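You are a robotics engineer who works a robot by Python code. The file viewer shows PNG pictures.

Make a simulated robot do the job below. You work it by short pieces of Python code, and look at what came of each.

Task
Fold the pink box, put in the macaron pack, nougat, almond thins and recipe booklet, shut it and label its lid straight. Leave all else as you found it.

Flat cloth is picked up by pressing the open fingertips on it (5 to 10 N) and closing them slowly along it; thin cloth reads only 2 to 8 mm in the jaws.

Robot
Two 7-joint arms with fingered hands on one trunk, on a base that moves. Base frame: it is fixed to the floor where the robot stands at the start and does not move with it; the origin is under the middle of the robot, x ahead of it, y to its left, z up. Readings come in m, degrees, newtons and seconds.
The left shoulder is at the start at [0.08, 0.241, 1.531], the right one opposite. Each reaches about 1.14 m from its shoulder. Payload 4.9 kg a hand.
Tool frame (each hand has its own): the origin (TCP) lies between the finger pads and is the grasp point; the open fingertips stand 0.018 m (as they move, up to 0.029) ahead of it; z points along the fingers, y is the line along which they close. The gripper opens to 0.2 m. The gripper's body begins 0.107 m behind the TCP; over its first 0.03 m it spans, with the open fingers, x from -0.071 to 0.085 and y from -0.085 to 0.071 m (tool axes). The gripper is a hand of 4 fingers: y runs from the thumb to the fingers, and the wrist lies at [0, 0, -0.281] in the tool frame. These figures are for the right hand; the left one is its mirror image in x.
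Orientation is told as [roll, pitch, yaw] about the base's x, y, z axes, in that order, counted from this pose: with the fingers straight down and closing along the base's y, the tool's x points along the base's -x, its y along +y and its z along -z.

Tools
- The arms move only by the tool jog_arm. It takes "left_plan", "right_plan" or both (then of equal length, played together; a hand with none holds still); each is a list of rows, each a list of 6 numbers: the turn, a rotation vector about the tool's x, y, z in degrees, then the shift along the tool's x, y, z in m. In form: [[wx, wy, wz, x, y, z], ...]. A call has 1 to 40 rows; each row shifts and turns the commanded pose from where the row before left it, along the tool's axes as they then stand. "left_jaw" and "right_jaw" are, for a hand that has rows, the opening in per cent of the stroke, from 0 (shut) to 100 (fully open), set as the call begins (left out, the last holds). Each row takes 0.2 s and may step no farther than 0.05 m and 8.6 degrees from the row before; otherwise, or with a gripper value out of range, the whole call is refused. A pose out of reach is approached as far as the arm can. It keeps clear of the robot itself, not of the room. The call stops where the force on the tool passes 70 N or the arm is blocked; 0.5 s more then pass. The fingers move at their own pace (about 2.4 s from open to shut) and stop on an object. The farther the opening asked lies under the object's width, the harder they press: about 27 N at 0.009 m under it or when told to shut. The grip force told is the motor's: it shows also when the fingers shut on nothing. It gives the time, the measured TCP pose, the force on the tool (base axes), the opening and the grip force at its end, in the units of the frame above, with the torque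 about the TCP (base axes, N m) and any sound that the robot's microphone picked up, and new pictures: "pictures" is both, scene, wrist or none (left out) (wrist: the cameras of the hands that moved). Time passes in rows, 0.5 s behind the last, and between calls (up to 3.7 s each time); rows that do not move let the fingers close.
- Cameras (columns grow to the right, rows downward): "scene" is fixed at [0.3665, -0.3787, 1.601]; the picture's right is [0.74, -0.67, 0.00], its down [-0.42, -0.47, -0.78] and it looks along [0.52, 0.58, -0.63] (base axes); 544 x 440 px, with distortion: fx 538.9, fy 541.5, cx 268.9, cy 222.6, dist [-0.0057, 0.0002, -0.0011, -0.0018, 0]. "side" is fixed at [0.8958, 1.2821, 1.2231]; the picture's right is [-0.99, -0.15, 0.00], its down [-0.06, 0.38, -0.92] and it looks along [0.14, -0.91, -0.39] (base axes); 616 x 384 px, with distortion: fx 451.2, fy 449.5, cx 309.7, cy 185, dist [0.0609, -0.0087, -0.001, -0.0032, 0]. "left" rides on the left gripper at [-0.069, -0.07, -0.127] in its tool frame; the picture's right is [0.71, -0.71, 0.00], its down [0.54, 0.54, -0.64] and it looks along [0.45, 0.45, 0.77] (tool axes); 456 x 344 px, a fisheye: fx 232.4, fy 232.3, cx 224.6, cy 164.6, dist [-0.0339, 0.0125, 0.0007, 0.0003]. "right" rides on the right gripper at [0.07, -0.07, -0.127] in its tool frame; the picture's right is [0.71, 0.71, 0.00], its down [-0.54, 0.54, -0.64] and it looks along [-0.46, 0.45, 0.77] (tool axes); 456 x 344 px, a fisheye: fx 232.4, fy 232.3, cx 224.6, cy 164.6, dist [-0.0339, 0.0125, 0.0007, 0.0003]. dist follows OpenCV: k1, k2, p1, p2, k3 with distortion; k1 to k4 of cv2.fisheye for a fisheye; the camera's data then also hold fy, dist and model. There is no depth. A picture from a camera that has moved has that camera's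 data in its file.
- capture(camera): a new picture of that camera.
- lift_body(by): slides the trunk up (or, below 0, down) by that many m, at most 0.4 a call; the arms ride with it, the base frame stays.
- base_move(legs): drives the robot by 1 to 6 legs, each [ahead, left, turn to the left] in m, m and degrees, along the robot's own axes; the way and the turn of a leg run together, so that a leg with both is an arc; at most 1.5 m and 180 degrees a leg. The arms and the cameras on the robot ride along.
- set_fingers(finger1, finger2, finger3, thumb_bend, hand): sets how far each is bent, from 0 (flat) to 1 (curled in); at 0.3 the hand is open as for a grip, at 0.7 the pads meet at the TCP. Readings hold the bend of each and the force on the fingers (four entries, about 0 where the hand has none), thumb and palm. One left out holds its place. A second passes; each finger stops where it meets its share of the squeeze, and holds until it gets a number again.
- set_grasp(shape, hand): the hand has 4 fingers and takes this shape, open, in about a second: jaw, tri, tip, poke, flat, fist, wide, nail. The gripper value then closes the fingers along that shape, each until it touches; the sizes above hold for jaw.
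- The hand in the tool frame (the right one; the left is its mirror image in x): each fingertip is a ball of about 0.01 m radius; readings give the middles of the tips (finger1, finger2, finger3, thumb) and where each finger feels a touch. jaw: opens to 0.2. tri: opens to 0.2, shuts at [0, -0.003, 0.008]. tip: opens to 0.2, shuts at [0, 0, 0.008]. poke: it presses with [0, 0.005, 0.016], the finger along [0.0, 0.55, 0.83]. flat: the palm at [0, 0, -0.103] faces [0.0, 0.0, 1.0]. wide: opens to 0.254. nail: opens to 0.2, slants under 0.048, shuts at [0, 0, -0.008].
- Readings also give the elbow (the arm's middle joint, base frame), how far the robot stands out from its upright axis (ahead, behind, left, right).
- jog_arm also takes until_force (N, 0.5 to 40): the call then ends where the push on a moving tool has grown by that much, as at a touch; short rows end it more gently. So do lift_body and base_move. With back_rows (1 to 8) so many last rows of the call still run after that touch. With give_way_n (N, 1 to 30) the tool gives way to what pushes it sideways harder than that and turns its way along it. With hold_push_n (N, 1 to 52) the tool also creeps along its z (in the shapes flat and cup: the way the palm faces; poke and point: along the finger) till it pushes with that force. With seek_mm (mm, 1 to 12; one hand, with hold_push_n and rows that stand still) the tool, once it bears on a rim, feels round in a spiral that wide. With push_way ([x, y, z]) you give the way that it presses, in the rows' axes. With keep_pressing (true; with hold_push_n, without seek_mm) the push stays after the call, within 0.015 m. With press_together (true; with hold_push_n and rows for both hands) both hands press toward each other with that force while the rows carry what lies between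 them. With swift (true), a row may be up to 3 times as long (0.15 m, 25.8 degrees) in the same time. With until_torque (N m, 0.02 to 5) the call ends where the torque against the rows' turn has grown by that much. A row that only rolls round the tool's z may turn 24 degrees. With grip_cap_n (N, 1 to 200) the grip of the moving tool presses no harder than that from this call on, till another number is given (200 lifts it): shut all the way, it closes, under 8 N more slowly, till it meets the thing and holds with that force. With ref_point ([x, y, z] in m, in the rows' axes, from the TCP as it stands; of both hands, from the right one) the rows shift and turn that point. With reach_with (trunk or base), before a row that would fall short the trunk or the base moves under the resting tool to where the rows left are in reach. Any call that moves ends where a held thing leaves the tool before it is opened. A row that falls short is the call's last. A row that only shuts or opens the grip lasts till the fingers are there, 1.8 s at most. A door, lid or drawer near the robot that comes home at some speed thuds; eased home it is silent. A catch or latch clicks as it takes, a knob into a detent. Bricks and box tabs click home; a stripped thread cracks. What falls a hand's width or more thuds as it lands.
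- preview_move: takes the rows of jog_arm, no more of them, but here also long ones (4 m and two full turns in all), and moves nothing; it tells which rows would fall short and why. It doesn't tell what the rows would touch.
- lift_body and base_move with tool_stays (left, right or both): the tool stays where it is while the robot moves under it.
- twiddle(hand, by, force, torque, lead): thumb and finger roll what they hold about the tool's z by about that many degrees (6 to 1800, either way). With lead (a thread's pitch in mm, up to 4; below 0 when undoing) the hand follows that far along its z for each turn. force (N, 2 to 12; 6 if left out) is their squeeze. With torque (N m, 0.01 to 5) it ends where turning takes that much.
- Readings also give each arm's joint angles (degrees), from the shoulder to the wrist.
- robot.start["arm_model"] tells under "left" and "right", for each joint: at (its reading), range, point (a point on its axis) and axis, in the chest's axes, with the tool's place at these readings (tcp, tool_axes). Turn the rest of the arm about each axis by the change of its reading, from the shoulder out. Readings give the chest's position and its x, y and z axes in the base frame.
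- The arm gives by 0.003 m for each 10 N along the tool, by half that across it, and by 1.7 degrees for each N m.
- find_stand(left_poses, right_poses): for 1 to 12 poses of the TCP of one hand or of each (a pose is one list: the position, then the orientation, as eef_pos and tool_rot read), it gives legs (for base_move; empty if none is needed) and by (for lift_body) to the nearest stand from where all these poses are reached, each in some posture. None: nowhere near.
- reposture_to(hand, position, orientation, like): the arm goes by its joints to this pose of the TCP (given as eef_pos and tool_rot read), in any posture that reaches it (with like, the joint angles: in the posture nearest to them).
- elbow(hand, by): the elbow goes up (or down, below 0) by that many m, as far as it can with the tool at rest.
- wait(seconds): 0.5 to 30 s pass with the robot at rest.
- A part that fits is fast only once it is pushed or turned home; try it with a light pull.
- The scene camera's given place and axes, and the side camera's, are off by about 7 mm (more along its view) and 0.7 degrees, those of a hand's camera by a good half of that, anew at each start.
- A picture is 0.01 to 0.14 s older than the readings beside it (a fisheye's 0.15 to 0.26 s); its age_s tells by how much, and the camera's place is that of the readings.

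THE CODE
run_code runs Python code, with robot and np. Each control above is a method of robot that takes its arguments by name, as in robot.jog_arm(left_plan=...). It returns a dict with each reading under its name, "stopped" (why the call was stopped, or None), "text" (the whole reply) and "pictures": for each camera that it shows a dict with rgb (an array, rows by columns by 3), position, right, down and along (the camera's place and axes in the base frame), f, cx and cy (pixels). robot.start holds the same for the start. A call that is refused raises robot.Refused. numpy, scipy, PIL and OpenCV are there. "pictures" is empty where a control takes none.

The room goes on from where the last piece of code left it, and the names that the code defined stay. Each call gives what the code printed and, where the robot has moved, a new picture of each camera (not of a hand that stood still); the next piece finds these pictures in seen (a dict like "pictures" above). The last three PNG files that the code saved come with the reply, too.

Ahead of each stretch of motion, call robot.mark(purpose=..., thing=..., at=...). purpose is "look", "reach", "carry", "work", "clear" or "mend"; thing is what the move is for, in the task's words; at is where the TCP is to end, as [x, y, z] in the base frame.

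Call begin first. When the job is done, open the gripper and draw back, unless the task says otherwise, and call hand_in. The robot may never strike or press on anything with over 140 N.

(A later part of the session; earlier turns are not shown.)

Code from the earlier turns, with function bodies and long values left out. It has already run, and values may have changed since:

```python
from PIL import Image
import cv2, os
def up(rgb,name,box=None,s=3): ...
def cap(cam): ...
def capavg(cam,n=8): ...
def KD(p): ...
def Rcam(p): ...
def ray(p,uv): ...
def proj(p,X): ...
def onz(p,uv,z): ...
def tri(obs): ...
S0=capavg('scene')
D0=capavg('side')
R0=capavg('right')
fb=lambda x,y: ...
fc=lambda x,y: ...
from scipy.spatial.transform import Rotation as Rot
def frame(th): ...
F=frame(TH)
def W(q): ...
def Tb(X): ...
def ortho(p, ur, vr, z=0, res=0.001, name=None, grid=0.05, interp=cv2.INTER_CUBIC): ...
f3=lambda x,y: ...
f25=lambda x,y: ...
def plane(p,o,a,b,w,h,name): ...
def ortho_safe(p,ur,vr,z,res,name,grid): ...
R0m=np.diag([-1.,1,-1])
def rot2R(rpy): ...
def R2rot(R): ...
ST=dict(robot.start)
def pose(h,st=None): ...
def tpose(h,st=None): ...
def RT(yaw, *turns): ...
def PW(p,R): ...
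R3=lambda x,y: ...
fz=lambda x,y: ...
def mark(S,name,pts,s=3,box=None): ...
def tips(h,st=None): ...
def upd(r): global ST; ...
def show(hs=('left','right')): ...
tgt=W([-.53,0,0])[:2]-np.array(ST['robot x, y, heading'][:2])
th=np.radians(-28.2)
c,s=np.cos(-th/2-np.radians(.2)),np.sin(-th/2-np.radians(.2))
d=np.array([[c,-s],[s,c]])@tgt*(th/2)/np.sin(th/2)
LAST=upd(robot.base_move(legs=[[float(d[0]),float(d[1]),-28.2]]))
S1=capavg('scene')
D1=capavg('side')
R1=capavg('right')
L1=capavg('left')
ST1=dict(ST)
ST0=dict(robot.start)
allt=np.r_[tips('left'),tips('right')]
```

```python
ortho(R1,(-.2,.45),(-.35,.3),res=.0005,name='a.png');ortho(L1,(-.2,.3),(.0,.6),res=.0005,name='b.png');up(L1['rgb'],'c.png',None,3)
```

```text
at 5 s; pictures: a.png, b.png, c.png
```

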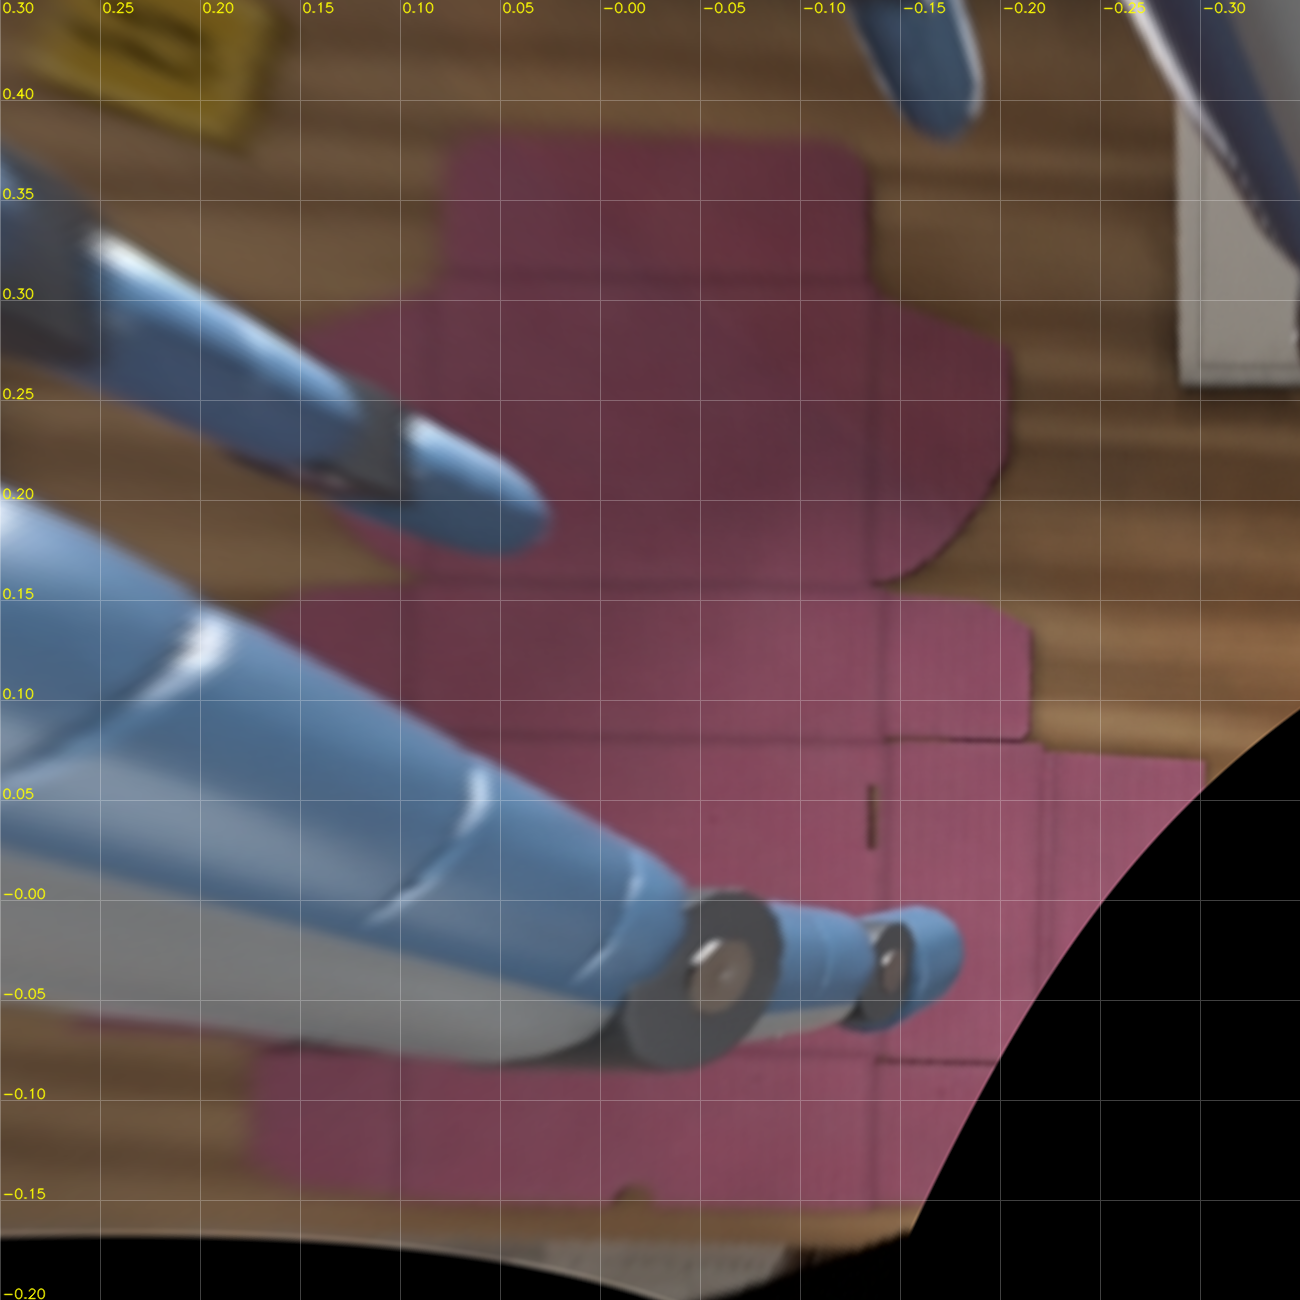

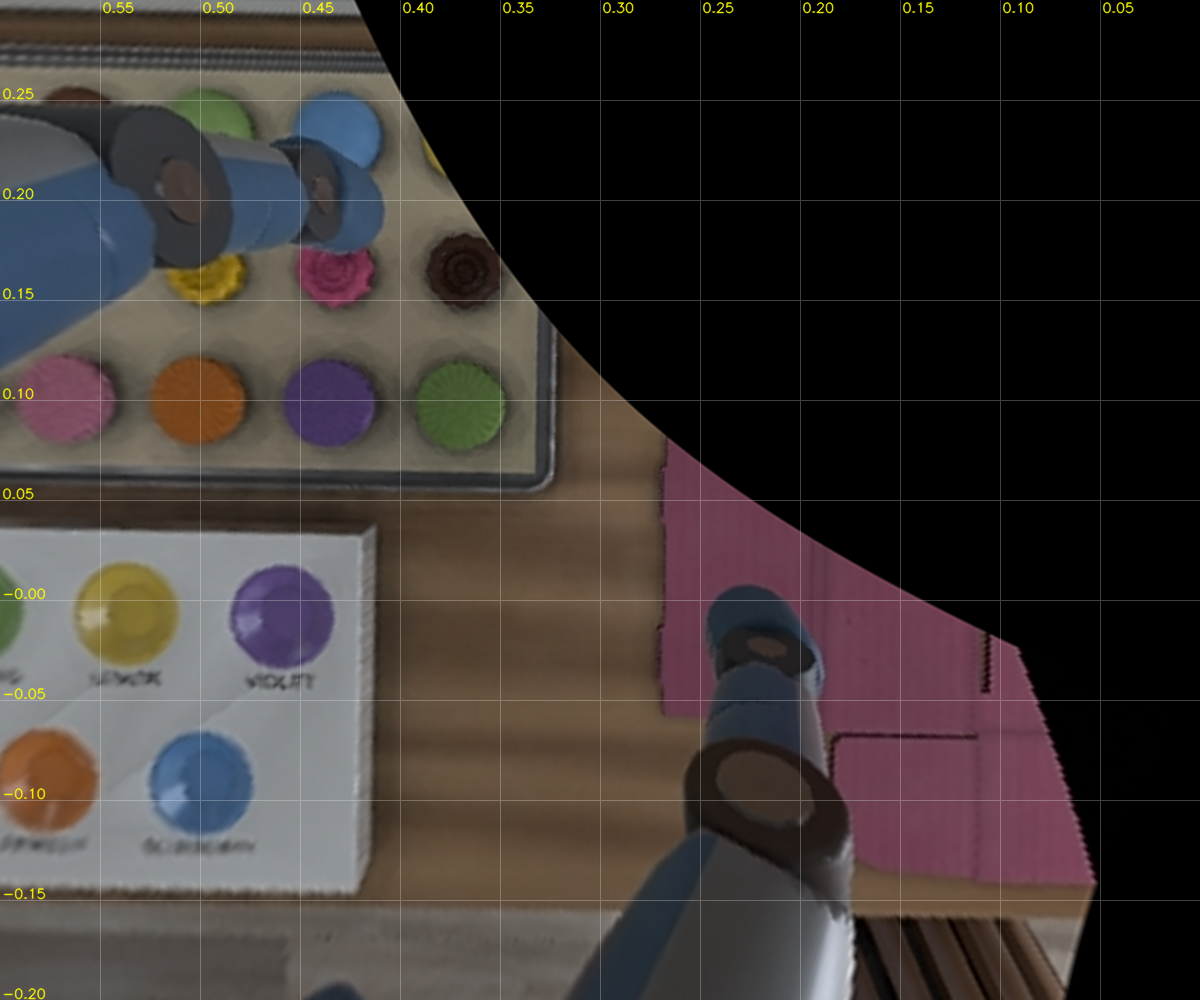

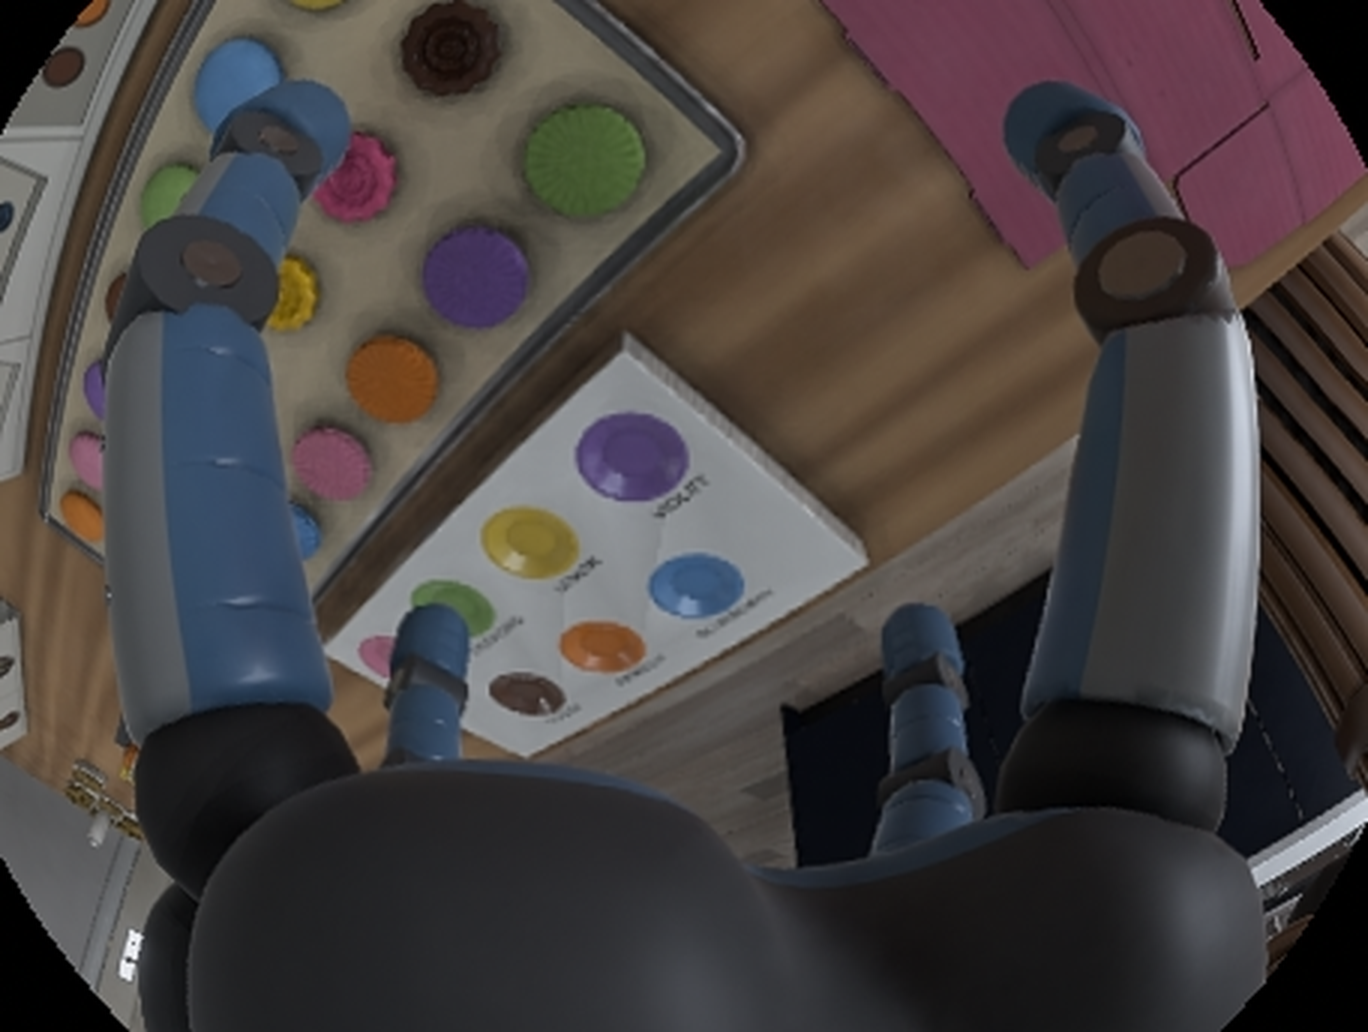

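```python
from scipy.optimize import least_squares
def o2px(p,ur,vr,res,x,y): return proj(p,W([ur[1]-y*res,vr[1]-x*res,0]))
def crop2px(x0,y0,s,x,y): return np.array([x0+(x+.5)/s-.5,y0+(y+.5)/s-.5])
PO=[]  # (cam name, pic, point name, uv)
for n,(x,y) in dict(sLB=(467,925),sRB=(940,927),sLF=(468,1091),sRF=(939,1094),notch=(705,1300),BR=(950,849),lidR=(932,694),tuR=(930,388),lidL=(478,692),tuL=(478,383),FR=(950,1167),FL=(465,1165),iRB=(1280,866),iRF=(1281,1156),iLB=(130,858),iLF=(130,1152)).items():
    PO.append(('scene',S0,n,o2px(S0,(-.25,.5),(-.35,.35),.0005,x,y)))
for n,(x,y) in dict(sLB=(476,902),sRB=(936,903),sLF=(474,1068),sRF=(933,1072),notch=(696,1277),lidR=(934,677),lidL=(492,670),tuR=(935,372),tuL=(497,362),iLB=(148,836),iLF=(143,1128),iRB=(1270,843),iRF=(1256,1136),FL=(467,1142),BR=(944,829),FR=(937,1148)).items():
    PO.append(('side',D0,n,o2px(D0,(-.25,.5),(-.35,.35),.0005,x,y)))
for n,(x,y) in dict(sRB=(872,817),notch=(633,1185),lidR=(871,583),lidL=(424,582),tuR=(871,287),tuL=(432,273),iRB=(1204,761),BR=(884,740),FR=(873,1058)).items():
    PO.append(('right',R1,n,o2px(R1,(-.2,.45),(-.35,.3),.0005,x,y)))
for n,(x,y) in dict(iLF=(663,714),FL=(977,735)).items():
    PO.append(('left',L1,n,o2px(L1,(-.2,.3),(0,.6),.0005,x,y)))
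TO=[] # cam,pic,state,hand,finger,uv,predrive
def addt(cam,p,st,h,x0,y0,s,d,pre=False):
    for i,xy in d.items(): TO.append((cam,p,st,h,i,crop2px(x0,y0,s,*xy),pre))
addt('scene',S1,ST1,'left',150,0,6,{0:(592,470),1:(326,400),2:(129,520),3:(404,600)})
addt('scene',S1,ST1,'right',150,0,6,{0:(592,1250),1:(822,1025),2:(1213,1153),3:(1010,1407)})
addt('side',D1,ST1,'left',0,60,6,{0:(397,903),1:(88,1275),2:(990,1215),3:(1094,868)})
addt('right',R1,ST1,'right',0,0,3,{3:(288,138),0:(1058,142),2:(428,652),1:(914,655)})
addt('left',L1,ST1,'left',0,0,3,{0:(303,128),3:(1053,130),1:(435,636),2:(917,638)})
addt('side',D0,ST0,'right',400,0,6,{2:(112,552),1:(363,602),3:(297,522),0:(550,563)},True)
addt('side',D0,ST0,'left',400,0,6,{0:(526,925),3:(786,842),1:(1028,1065),2:(1275,960)},True)
addt('scene',S0,ST0,'left',0,0,3,{0:(340,712),3:(266,898),1:(96,708)},True)
addt('scene',S0,ST0,'right',0,0,3,{1:(850,1255)},True)
cams=['scene','side','right','left']; names=sorted({o[2] for o in PO})
def corr(p,c):
    q=dict(p); Rc=Rcam(p); q['position']=np.array(p['position'])+c[:3]@Rc
    Rn=Rot.from_rotvec(c[3:]).as_matrix()@Rc; q['right'],q['down'],q['along']=Rn; return q
def resid(x):
    C={c:x[6*i:6*i+6] for i,c in enumerate(cams)}; dr,dz,z,ox,oy,oa=x[24:30]; pts=x[30:].reshape(-1,2); r=[]
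    for c,p,n,uv in PO: r+=list((proj(corr(p,C[c]),W([*pts[names.index(n)],z]))-uv)/.6)
    for c,p,st,h,i,uv,pre in TO:
        t=np.array(st[h+'_fingertips'][i]); t=t+np.r_[t[:2]/np.linalg.norm(t[:2])*dr,dz]; pp,R=pose(h,st); X=pp+R@t
        if pre: X=Rot.from_rotvec([0,0,oa]).apply(X)+[ox,oy,0]
        r+=list((proj(corr(p,C[c]),X)-uv)/(1.0 if c in('scene','side') else 1.5))
    for c in cams:
        s=(1,1) if c in('scene','side') else (.55,.55); r+=list(C[c][:3]/(.006*s[0]))+list(C[c][3:]/np.radians(.6*s[1]))
    r+=[ox/.02,oy/.02,oa/.02,dr/.005,dz/.005]
    return np.array(r)
x0=np.r_[np.zeros(30),np.array([Tb(onz(S0,[o[3] for o in PO if o[2]==n][0],.81))[:2] for n in names]).ravel()]
sol=least_squares(resid,x0,x_scale=.005);x=sol.x
CC={c:x[6*i:6*i+6] for i,c in enumerate(cams)}
for c in cams: print(c,CC[c][:3]*1000,np.degrees(CC[c][3:]))
print('dr dz z ox oy oa',x[24:30]); print('rms',np.sqrt(np.mean(sol.fun**2)),np.abs(sol.fun).max())
for n,q in zip(names,x[30:].reshape(-1,2)): print(n,q)
print(np.sqrt(np.diag(np.linalg.inv(sol.jac.T@sol.jac)))[24:34])
```

```text
scene [ 1.269  -2.3317 -4.519 ] [ 0.7013 -0.3387 -0.5592]
side [2.7359 2.0576 1.1088] [ 0.1173 -0.5098  0.0418]
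right [0.3202 0.6386 5.9242] [-0.3363 -0.0659  0.1477]
left [-0.0655  5.2315  0.4154] [-0.1608 -0.0419  0.2691]
dr dz z ox oy oa [ 0.0014 -0.0009 -0.0082  0.0041  0.0036 -0.0051]
rms 0.5226475964675149 1.7952127176158332
BR [ 0.0816 -0.1377]
FL [-0.0754  0.1057]
FR [-0.079  -0.1329]
iLB [0.0799 0.2661]
iLF [-0.0662  0.2691]
iRB [ 0.0717 -0.3001]
iRF [-0.0737 -0.2977]
lidL [0.1609 0.0931]
lidR [ 0.1599 -0.1316]
notch [-0.1436 -0.0113]
sLB [0.0453 0.1009]
sLF [-0.0377  0.1019]
sRB [ 0.0428 -0.1318]
sRF [-0.0414 -0.1301]
tuL [0.3154 0.0896]
tuR [ 0.3104 -0.1316]
[0.0005 0.002  0.0021 0.0016 0.0031 0.003  0.0009 0.001  0.001  0.0013]
at 5 s; pictures: none, as the robot has not moved
```

```python
O=W([.0022,-.0148,-.010]); TH=np.radians(-28.8); F=frame(TH)
def C(cam,n=4): return corr(capavg(cam,n),CC[cam])
cS0,cD0,cR1,cL1=corr(S0,CC['scene']),corr(D0,CC['side']),corr(R1,CC['right']),corr(L1,CC['left'])
ortho(cS0,(-.2,.5),(-.32,.34),z=.002,res=.0005,name='a.png');ortho(cD0,(-.2,.5),(-.32,.34),z=.002,res=.0005,name='b.png');ortho(cR1,(-.2,.5),(-.32,.34),z=.002,res=.0005,name='c.png')
print(O);show()
```

```text
[1.003  0.4739 0.8   ]
t 5.3 stopped: None | sound: []
left p [0.0353 0.3931 0.1384] z [-0.002 -0.    -1.   ] y [-0.003  1.     0.   ] F [0.1 0.5 0.5] w 0.1995 ff [0.0, 0.0, 0.0, 0.0, 0.1, 0.0] q [15.0, 7.4, 3.0, 106.5, -0.4, -113.8, 71.9]
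right p [ 0.1276 -0.2085  0.141 ] z [-0.002  0.002 -1.   ] y [-0.002  1.     0.002] F [-0.5  0.5  0.2] w 0.1999 ff [0.0, 0.0, 0.0, 0.0, 0.0, 0.0] q [46.2, 29.7, -68.6, 95.7, 28.5, -105.4, -62.2]
at 5 s; pictures: a.png, b.png, c.png
```

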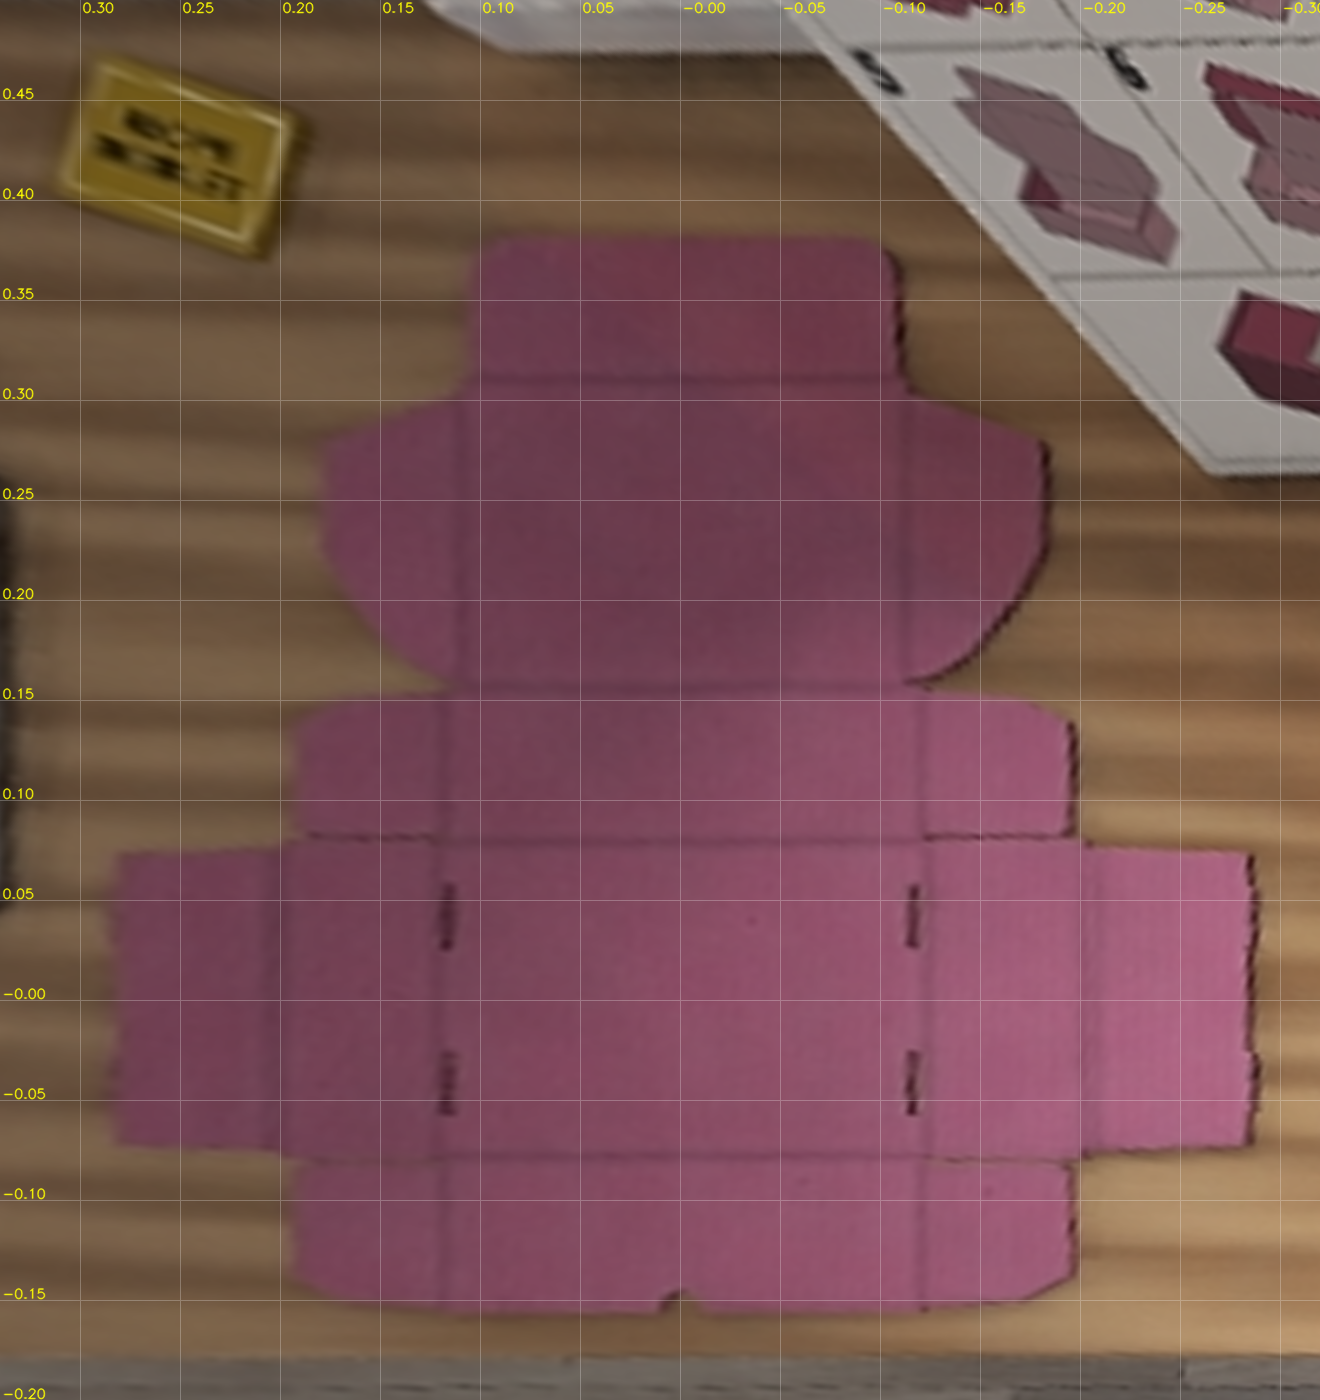

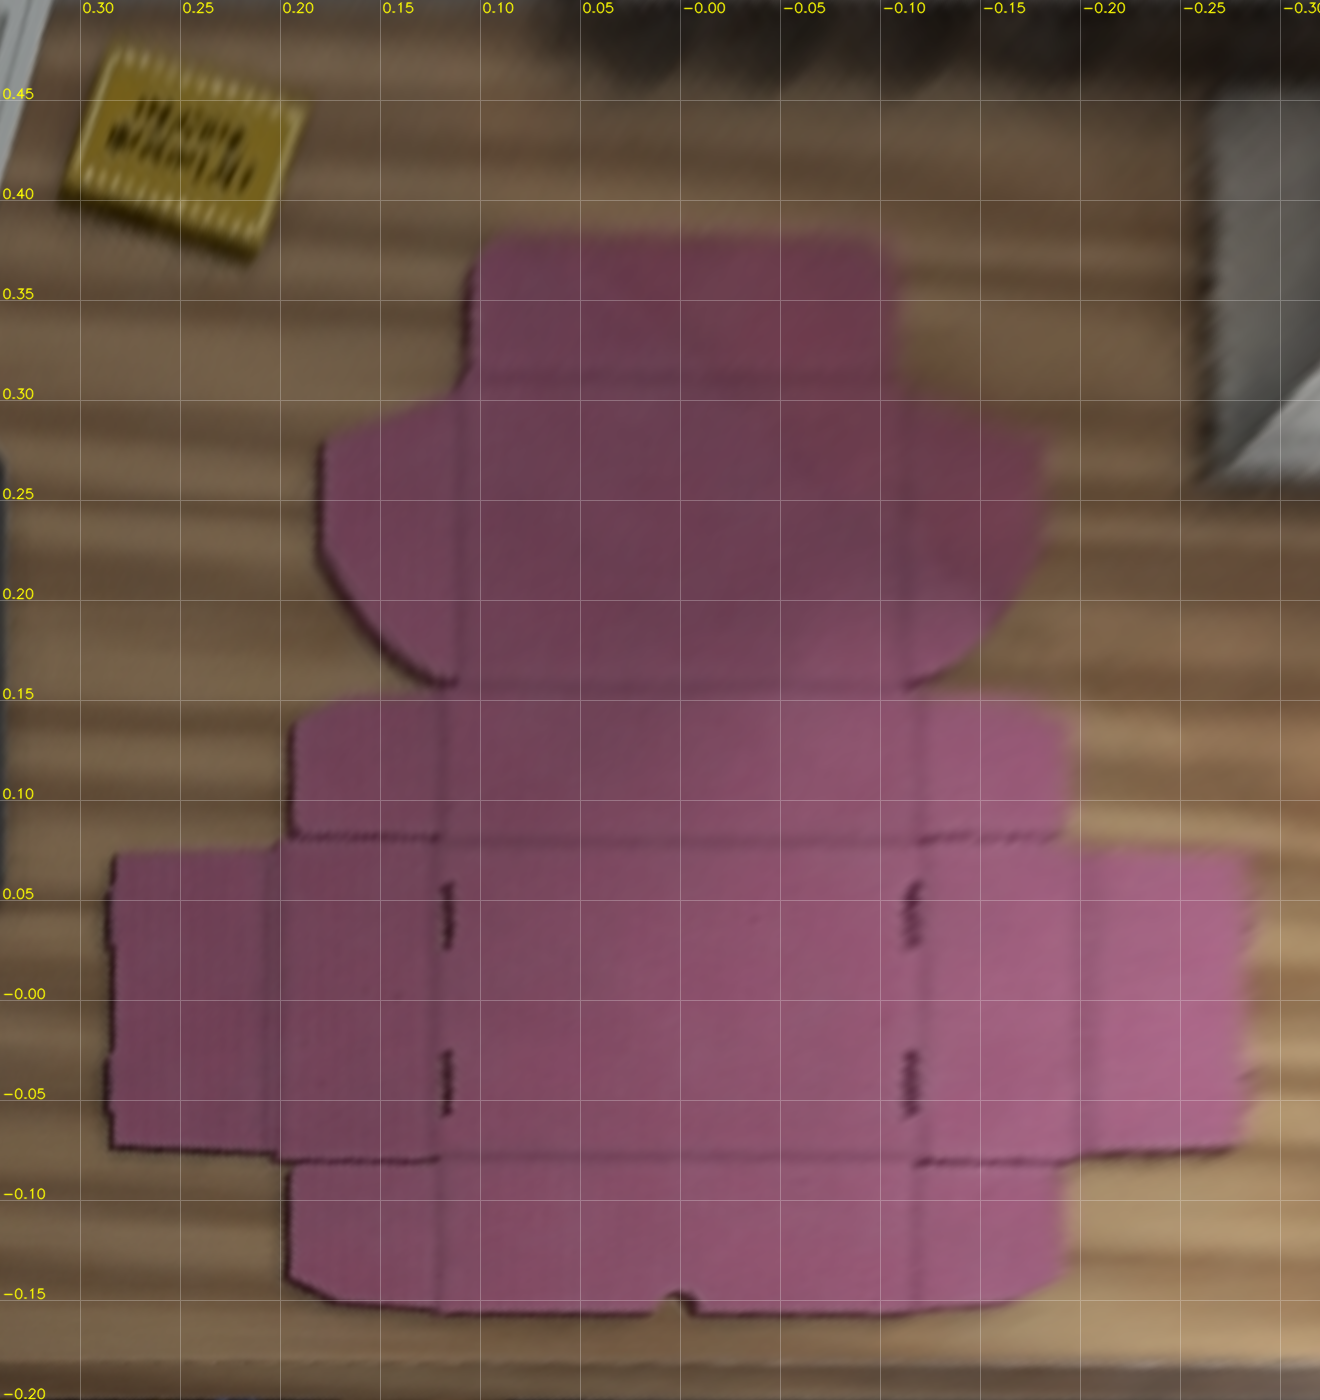

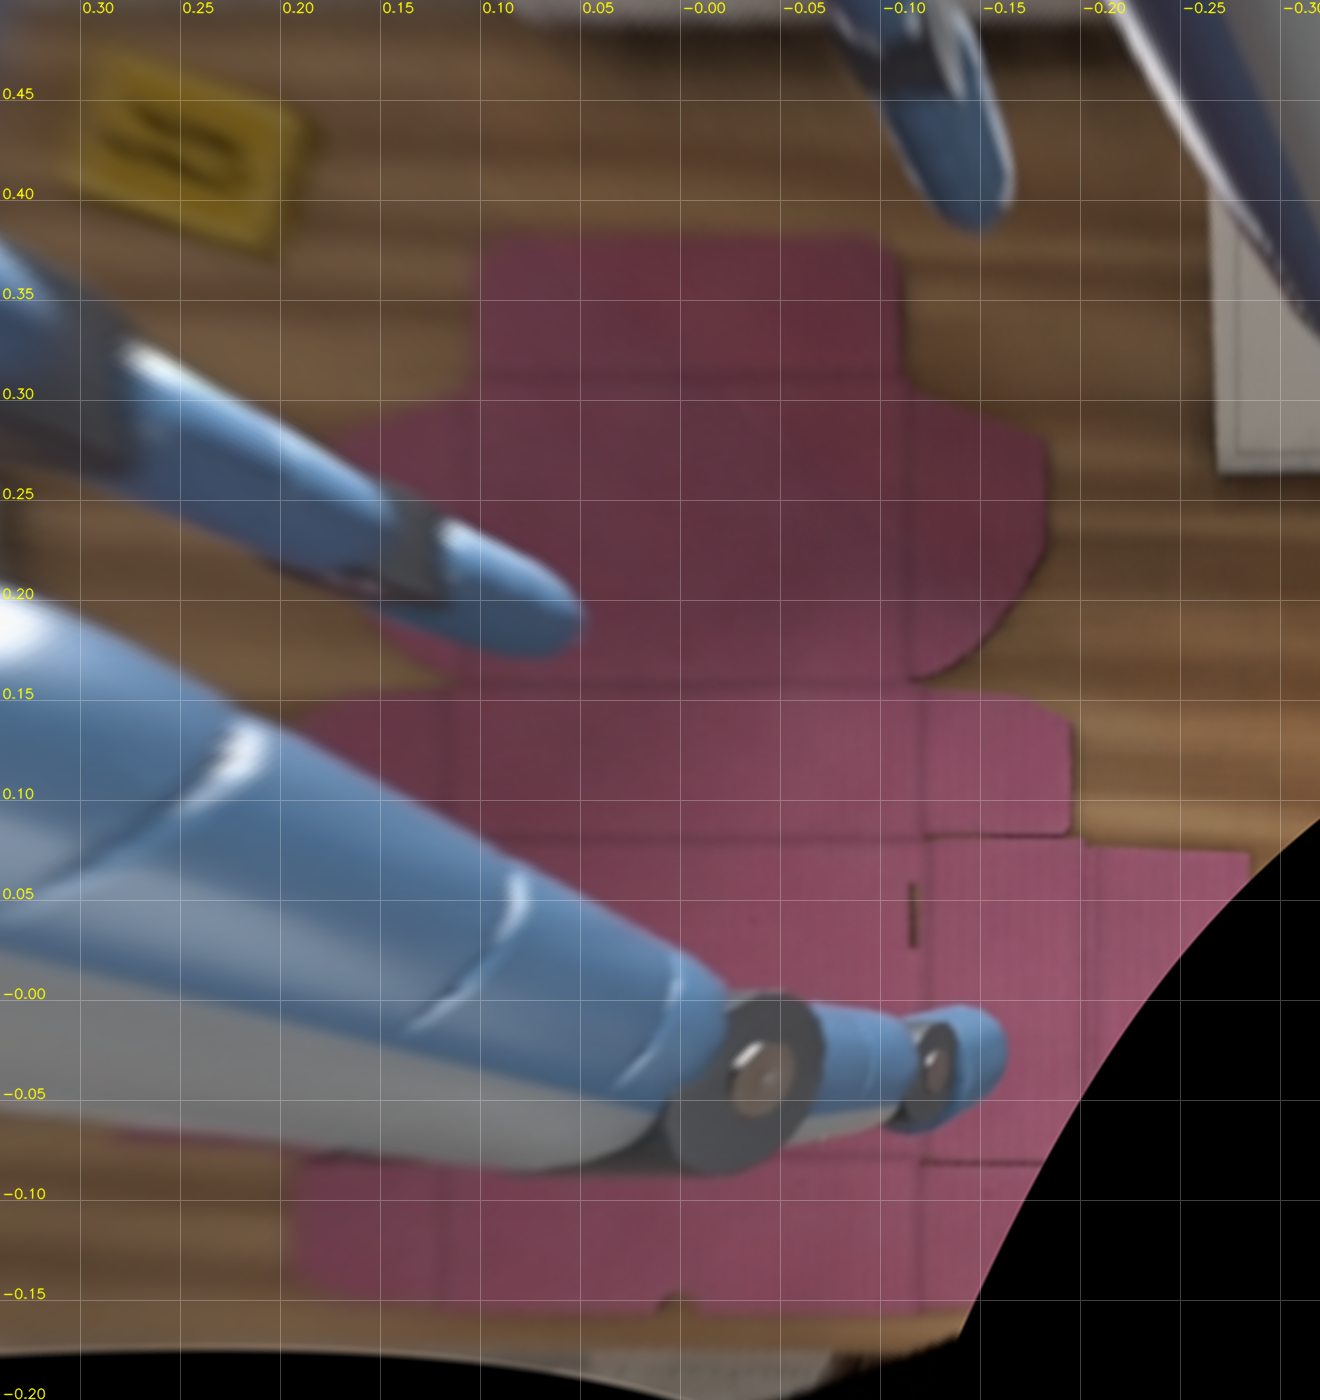

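```python
from scipy.spatial.transform import Slerp
def rows_from(p0,R0,poses):
    rows=[];p,R=p0,R0
    for q,Q in poses:
        rows.append([float(a) for a in np.r_[np.degrees(Rot.from_matrix(R.T@Q).as_rotvec()),R.T@(q-p)]]);p,R=q,Q
    return rows
def interp(start,wps,n=None,dp=.03,da=6.,ref=np.zeros(3),smooth=0):
    # waypoints (TCP pos, axes); the point ref of the tool runs along the polyline
    pts=[start]+list(wps); ref=np.array(ref,float)
    X=np.array([np.array(p)+R@ref for p,R in pts]); Rs=Rot.from_matrix([R for p,R in pts])
    seg=[max(np.linalg.norm(X[i+1]-X[i])/dp,np.linalg.norm(np.array(pts[i+1][0])-pts[i][0])/dp,np.degrees((Rs[i].inv()*Rs[i+1]).magnitude())/da,1e-6) for i in range(len(X)-1)]
    s=np.r_[0,np.cumsum(seg)]; n=n or max(1,int(np.ceil(s[-1]-1e-6)))
    t=np.minimum(np.linspace(0,s[-1],n+1),s[-1]); RR=Slerp(s,Rs)(t).as_matrix(); XX=np.c_[[np.interp(t,s,X[:,k]) for k in range(3)]].T
    for _ in range(smooth): XX[1:-1]=.25*XX[:-2]+.5*XX[1:-1]+.25*XX[2:]
    return [(XX[i]-RR[i]@ref,RR[i]) for i in range(1,n+1)]
def plan(left=None,right=None,n=None,dp=.03,da=6.,refl=(0,0,0),refr=(0,0,0),smooth=0,pad=0):
    W_={'left':(left,refl),'right':(right,refr)}; W_={h:w for h,w in W_.items() if w[0] is not None}
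    if n is None: n=max(len(interp(tpose(h),w,None,dp,da,r)) for h,(w,r) in W_.items())
    return {h:(lambda a:a+[a[-1]]*pad)(interp(tpose(h),w,n,dp,da,r,smooth)) for h,(w,r) in W_.items()}
def prev(pl):
    return robot.preview_move(**{h+'_plan':rows_from(*tpose(h),ps) for h,ps in pl.items()})['text']
def run(pl,quiet=False,**kw):
    global LAST
    rows={h+'_plan':rows_from(*tpose(h),ps) for h,ps in pl.items()}
    n=len(next(iter(rows.values())))
    assert n<=40,n
    LAST=upd(robot.jog_arm(**rows,**kw))
    extra=[l for l in LAST['text'].split('\n') if not l.startswith(('left_','right_','t:','trunk travel','robot x','stands out','chest '))]
    if extra: print('>>',extra)
    if not quiet:
        show(list(pl))
        for h,ps in pl.items(): print(' err',h,((tpose(h)[0]-ps[-1][0])*1000).round(1),round(float(np.degrees(Rot.from_matrix(tpose(h)[1].T@ps[-1][1]).magnitude())),1))
    return LAST
def mk(purpose,thing,p): robot.mark(purpose=purpose,thing=thing,at=[float(x) for x in W(p)])
mk('reach','pink box',[.2,-.19,.04])
LAST=upd(robot.set_grasp(shape='nail',hand='right')); print(LAST['text'])
```

```text
t: 6.2
left_eef_pos: [1.2229, 0.8014, 0.9386]
left_tool_rot: [0.0, 0.1, -28.6]
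left_force: [0.3, 0.5, 0.2]
left_torque: [0.03, -0.01, -0.04]
left_grip_width: 0.1995
left_finger_force: 0.1
left_shape: jaw
left_bend: [0.3, 0.3, 0.3, 0.3]
left_finger forces: [0.1, 0.0, 0.1, 0.0, 0.0, 0.1]
left_fingertips: [[-0.1104, -0.0002, 0.0077], [0.0, 0.1104, 0.0079], [0.1101, -0.0003, 0.0076], [0.0005, -0.1107, 0.0081]]
left_joint angles: [15.0, 7.4, 3.0, 106.5, -0.4, -113.8, 71.9]
left_elbow: [0.829, 0.8766, 1.092]
right_eef_pos: [1.0138, 0.2296, 0.9411]
right_tool_rot: [0.1, 0.1, -28.7]
right_force: [-0.3, 0.4, 0.5]
right_torque: [0.0, 0.01, 0.0]
right_grip_width: 0.1999
right_finger_force: 0.0
right_shape: nail
right_bend: [0.0, 0.3, 0.0, 0.3]
right_finger forces: [0.0, 0.1, 0.0, 0.0, 0.0, 0.1]
right_fingertips: [[0.1437, 0.0, -0.0116], [-0.0009, 0.1089, 0.007], [-0.144, -0.0001, -0.0121], [0.0002, -0.1097, 0.0079]]
right_joint angles: [46.2, 29.7, -68.6, 95.8, 28.5, -105.4, -62.2]
right_elbow: [0.6021, 0.2583, 1.1485]
trunk travel left (down, up): [-0.549, 0.291]
robot x, y, heading: [0.55, 0.7266, -28.8]
stands out: [0.801, 0.3, 0.512, 0.469]
chest position: [0.5551, 0.7219, 1.5315]
chest axes: [[0.8772, -0.4801, -0.0036], [0.4801, 0.8772, 0.0], [0.0032, -0.0017, 1.0]]
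at 6 s; pictures: scene, side
```

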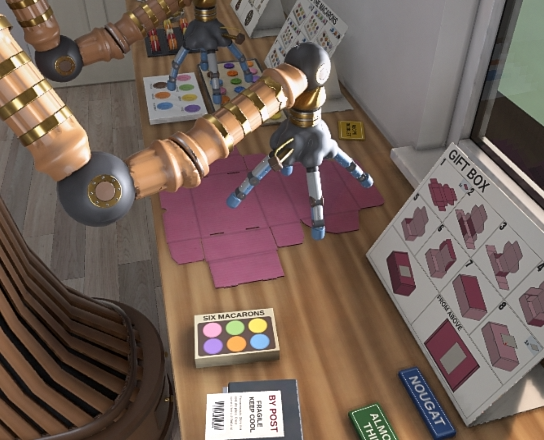

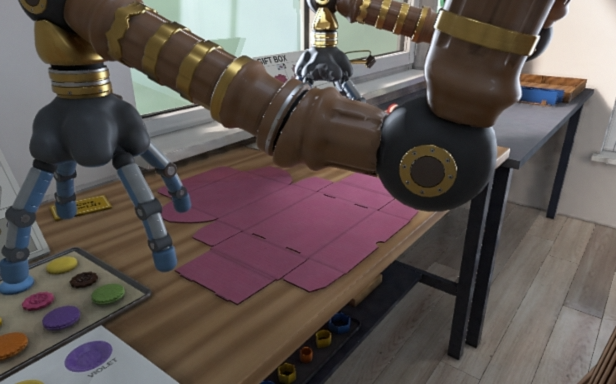

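```python
mk('reach','pink box',[-.02,.03,.02])
LAST=upd(robot.set_grasp(shape='poke',hand='left')); print(LAST['left_fingertips'],LAST['left_bend'])
D2=C('side');L2=C('left');S2=C('scene')
mark(D2,'a.png',tips('left'),6,(0,60,250,320));mark(L2,'b.png',tips('left'),3);mark(S2,'c.png',np.r_[tips('left'),tips('right')],6,(150,0,400,250))
```

```text
[[-0.0317, -0.0004, -0.0348], [-0.0008, 0.032, -0.0364], [0.032, -0.0004, -0.0334], [-0.0006, 0.0016, 0.007]] [0.75, 0.75, 0.75, 0.82]
at 8 s; pictures: scene, left, side, a.png, b.png, c.png
```

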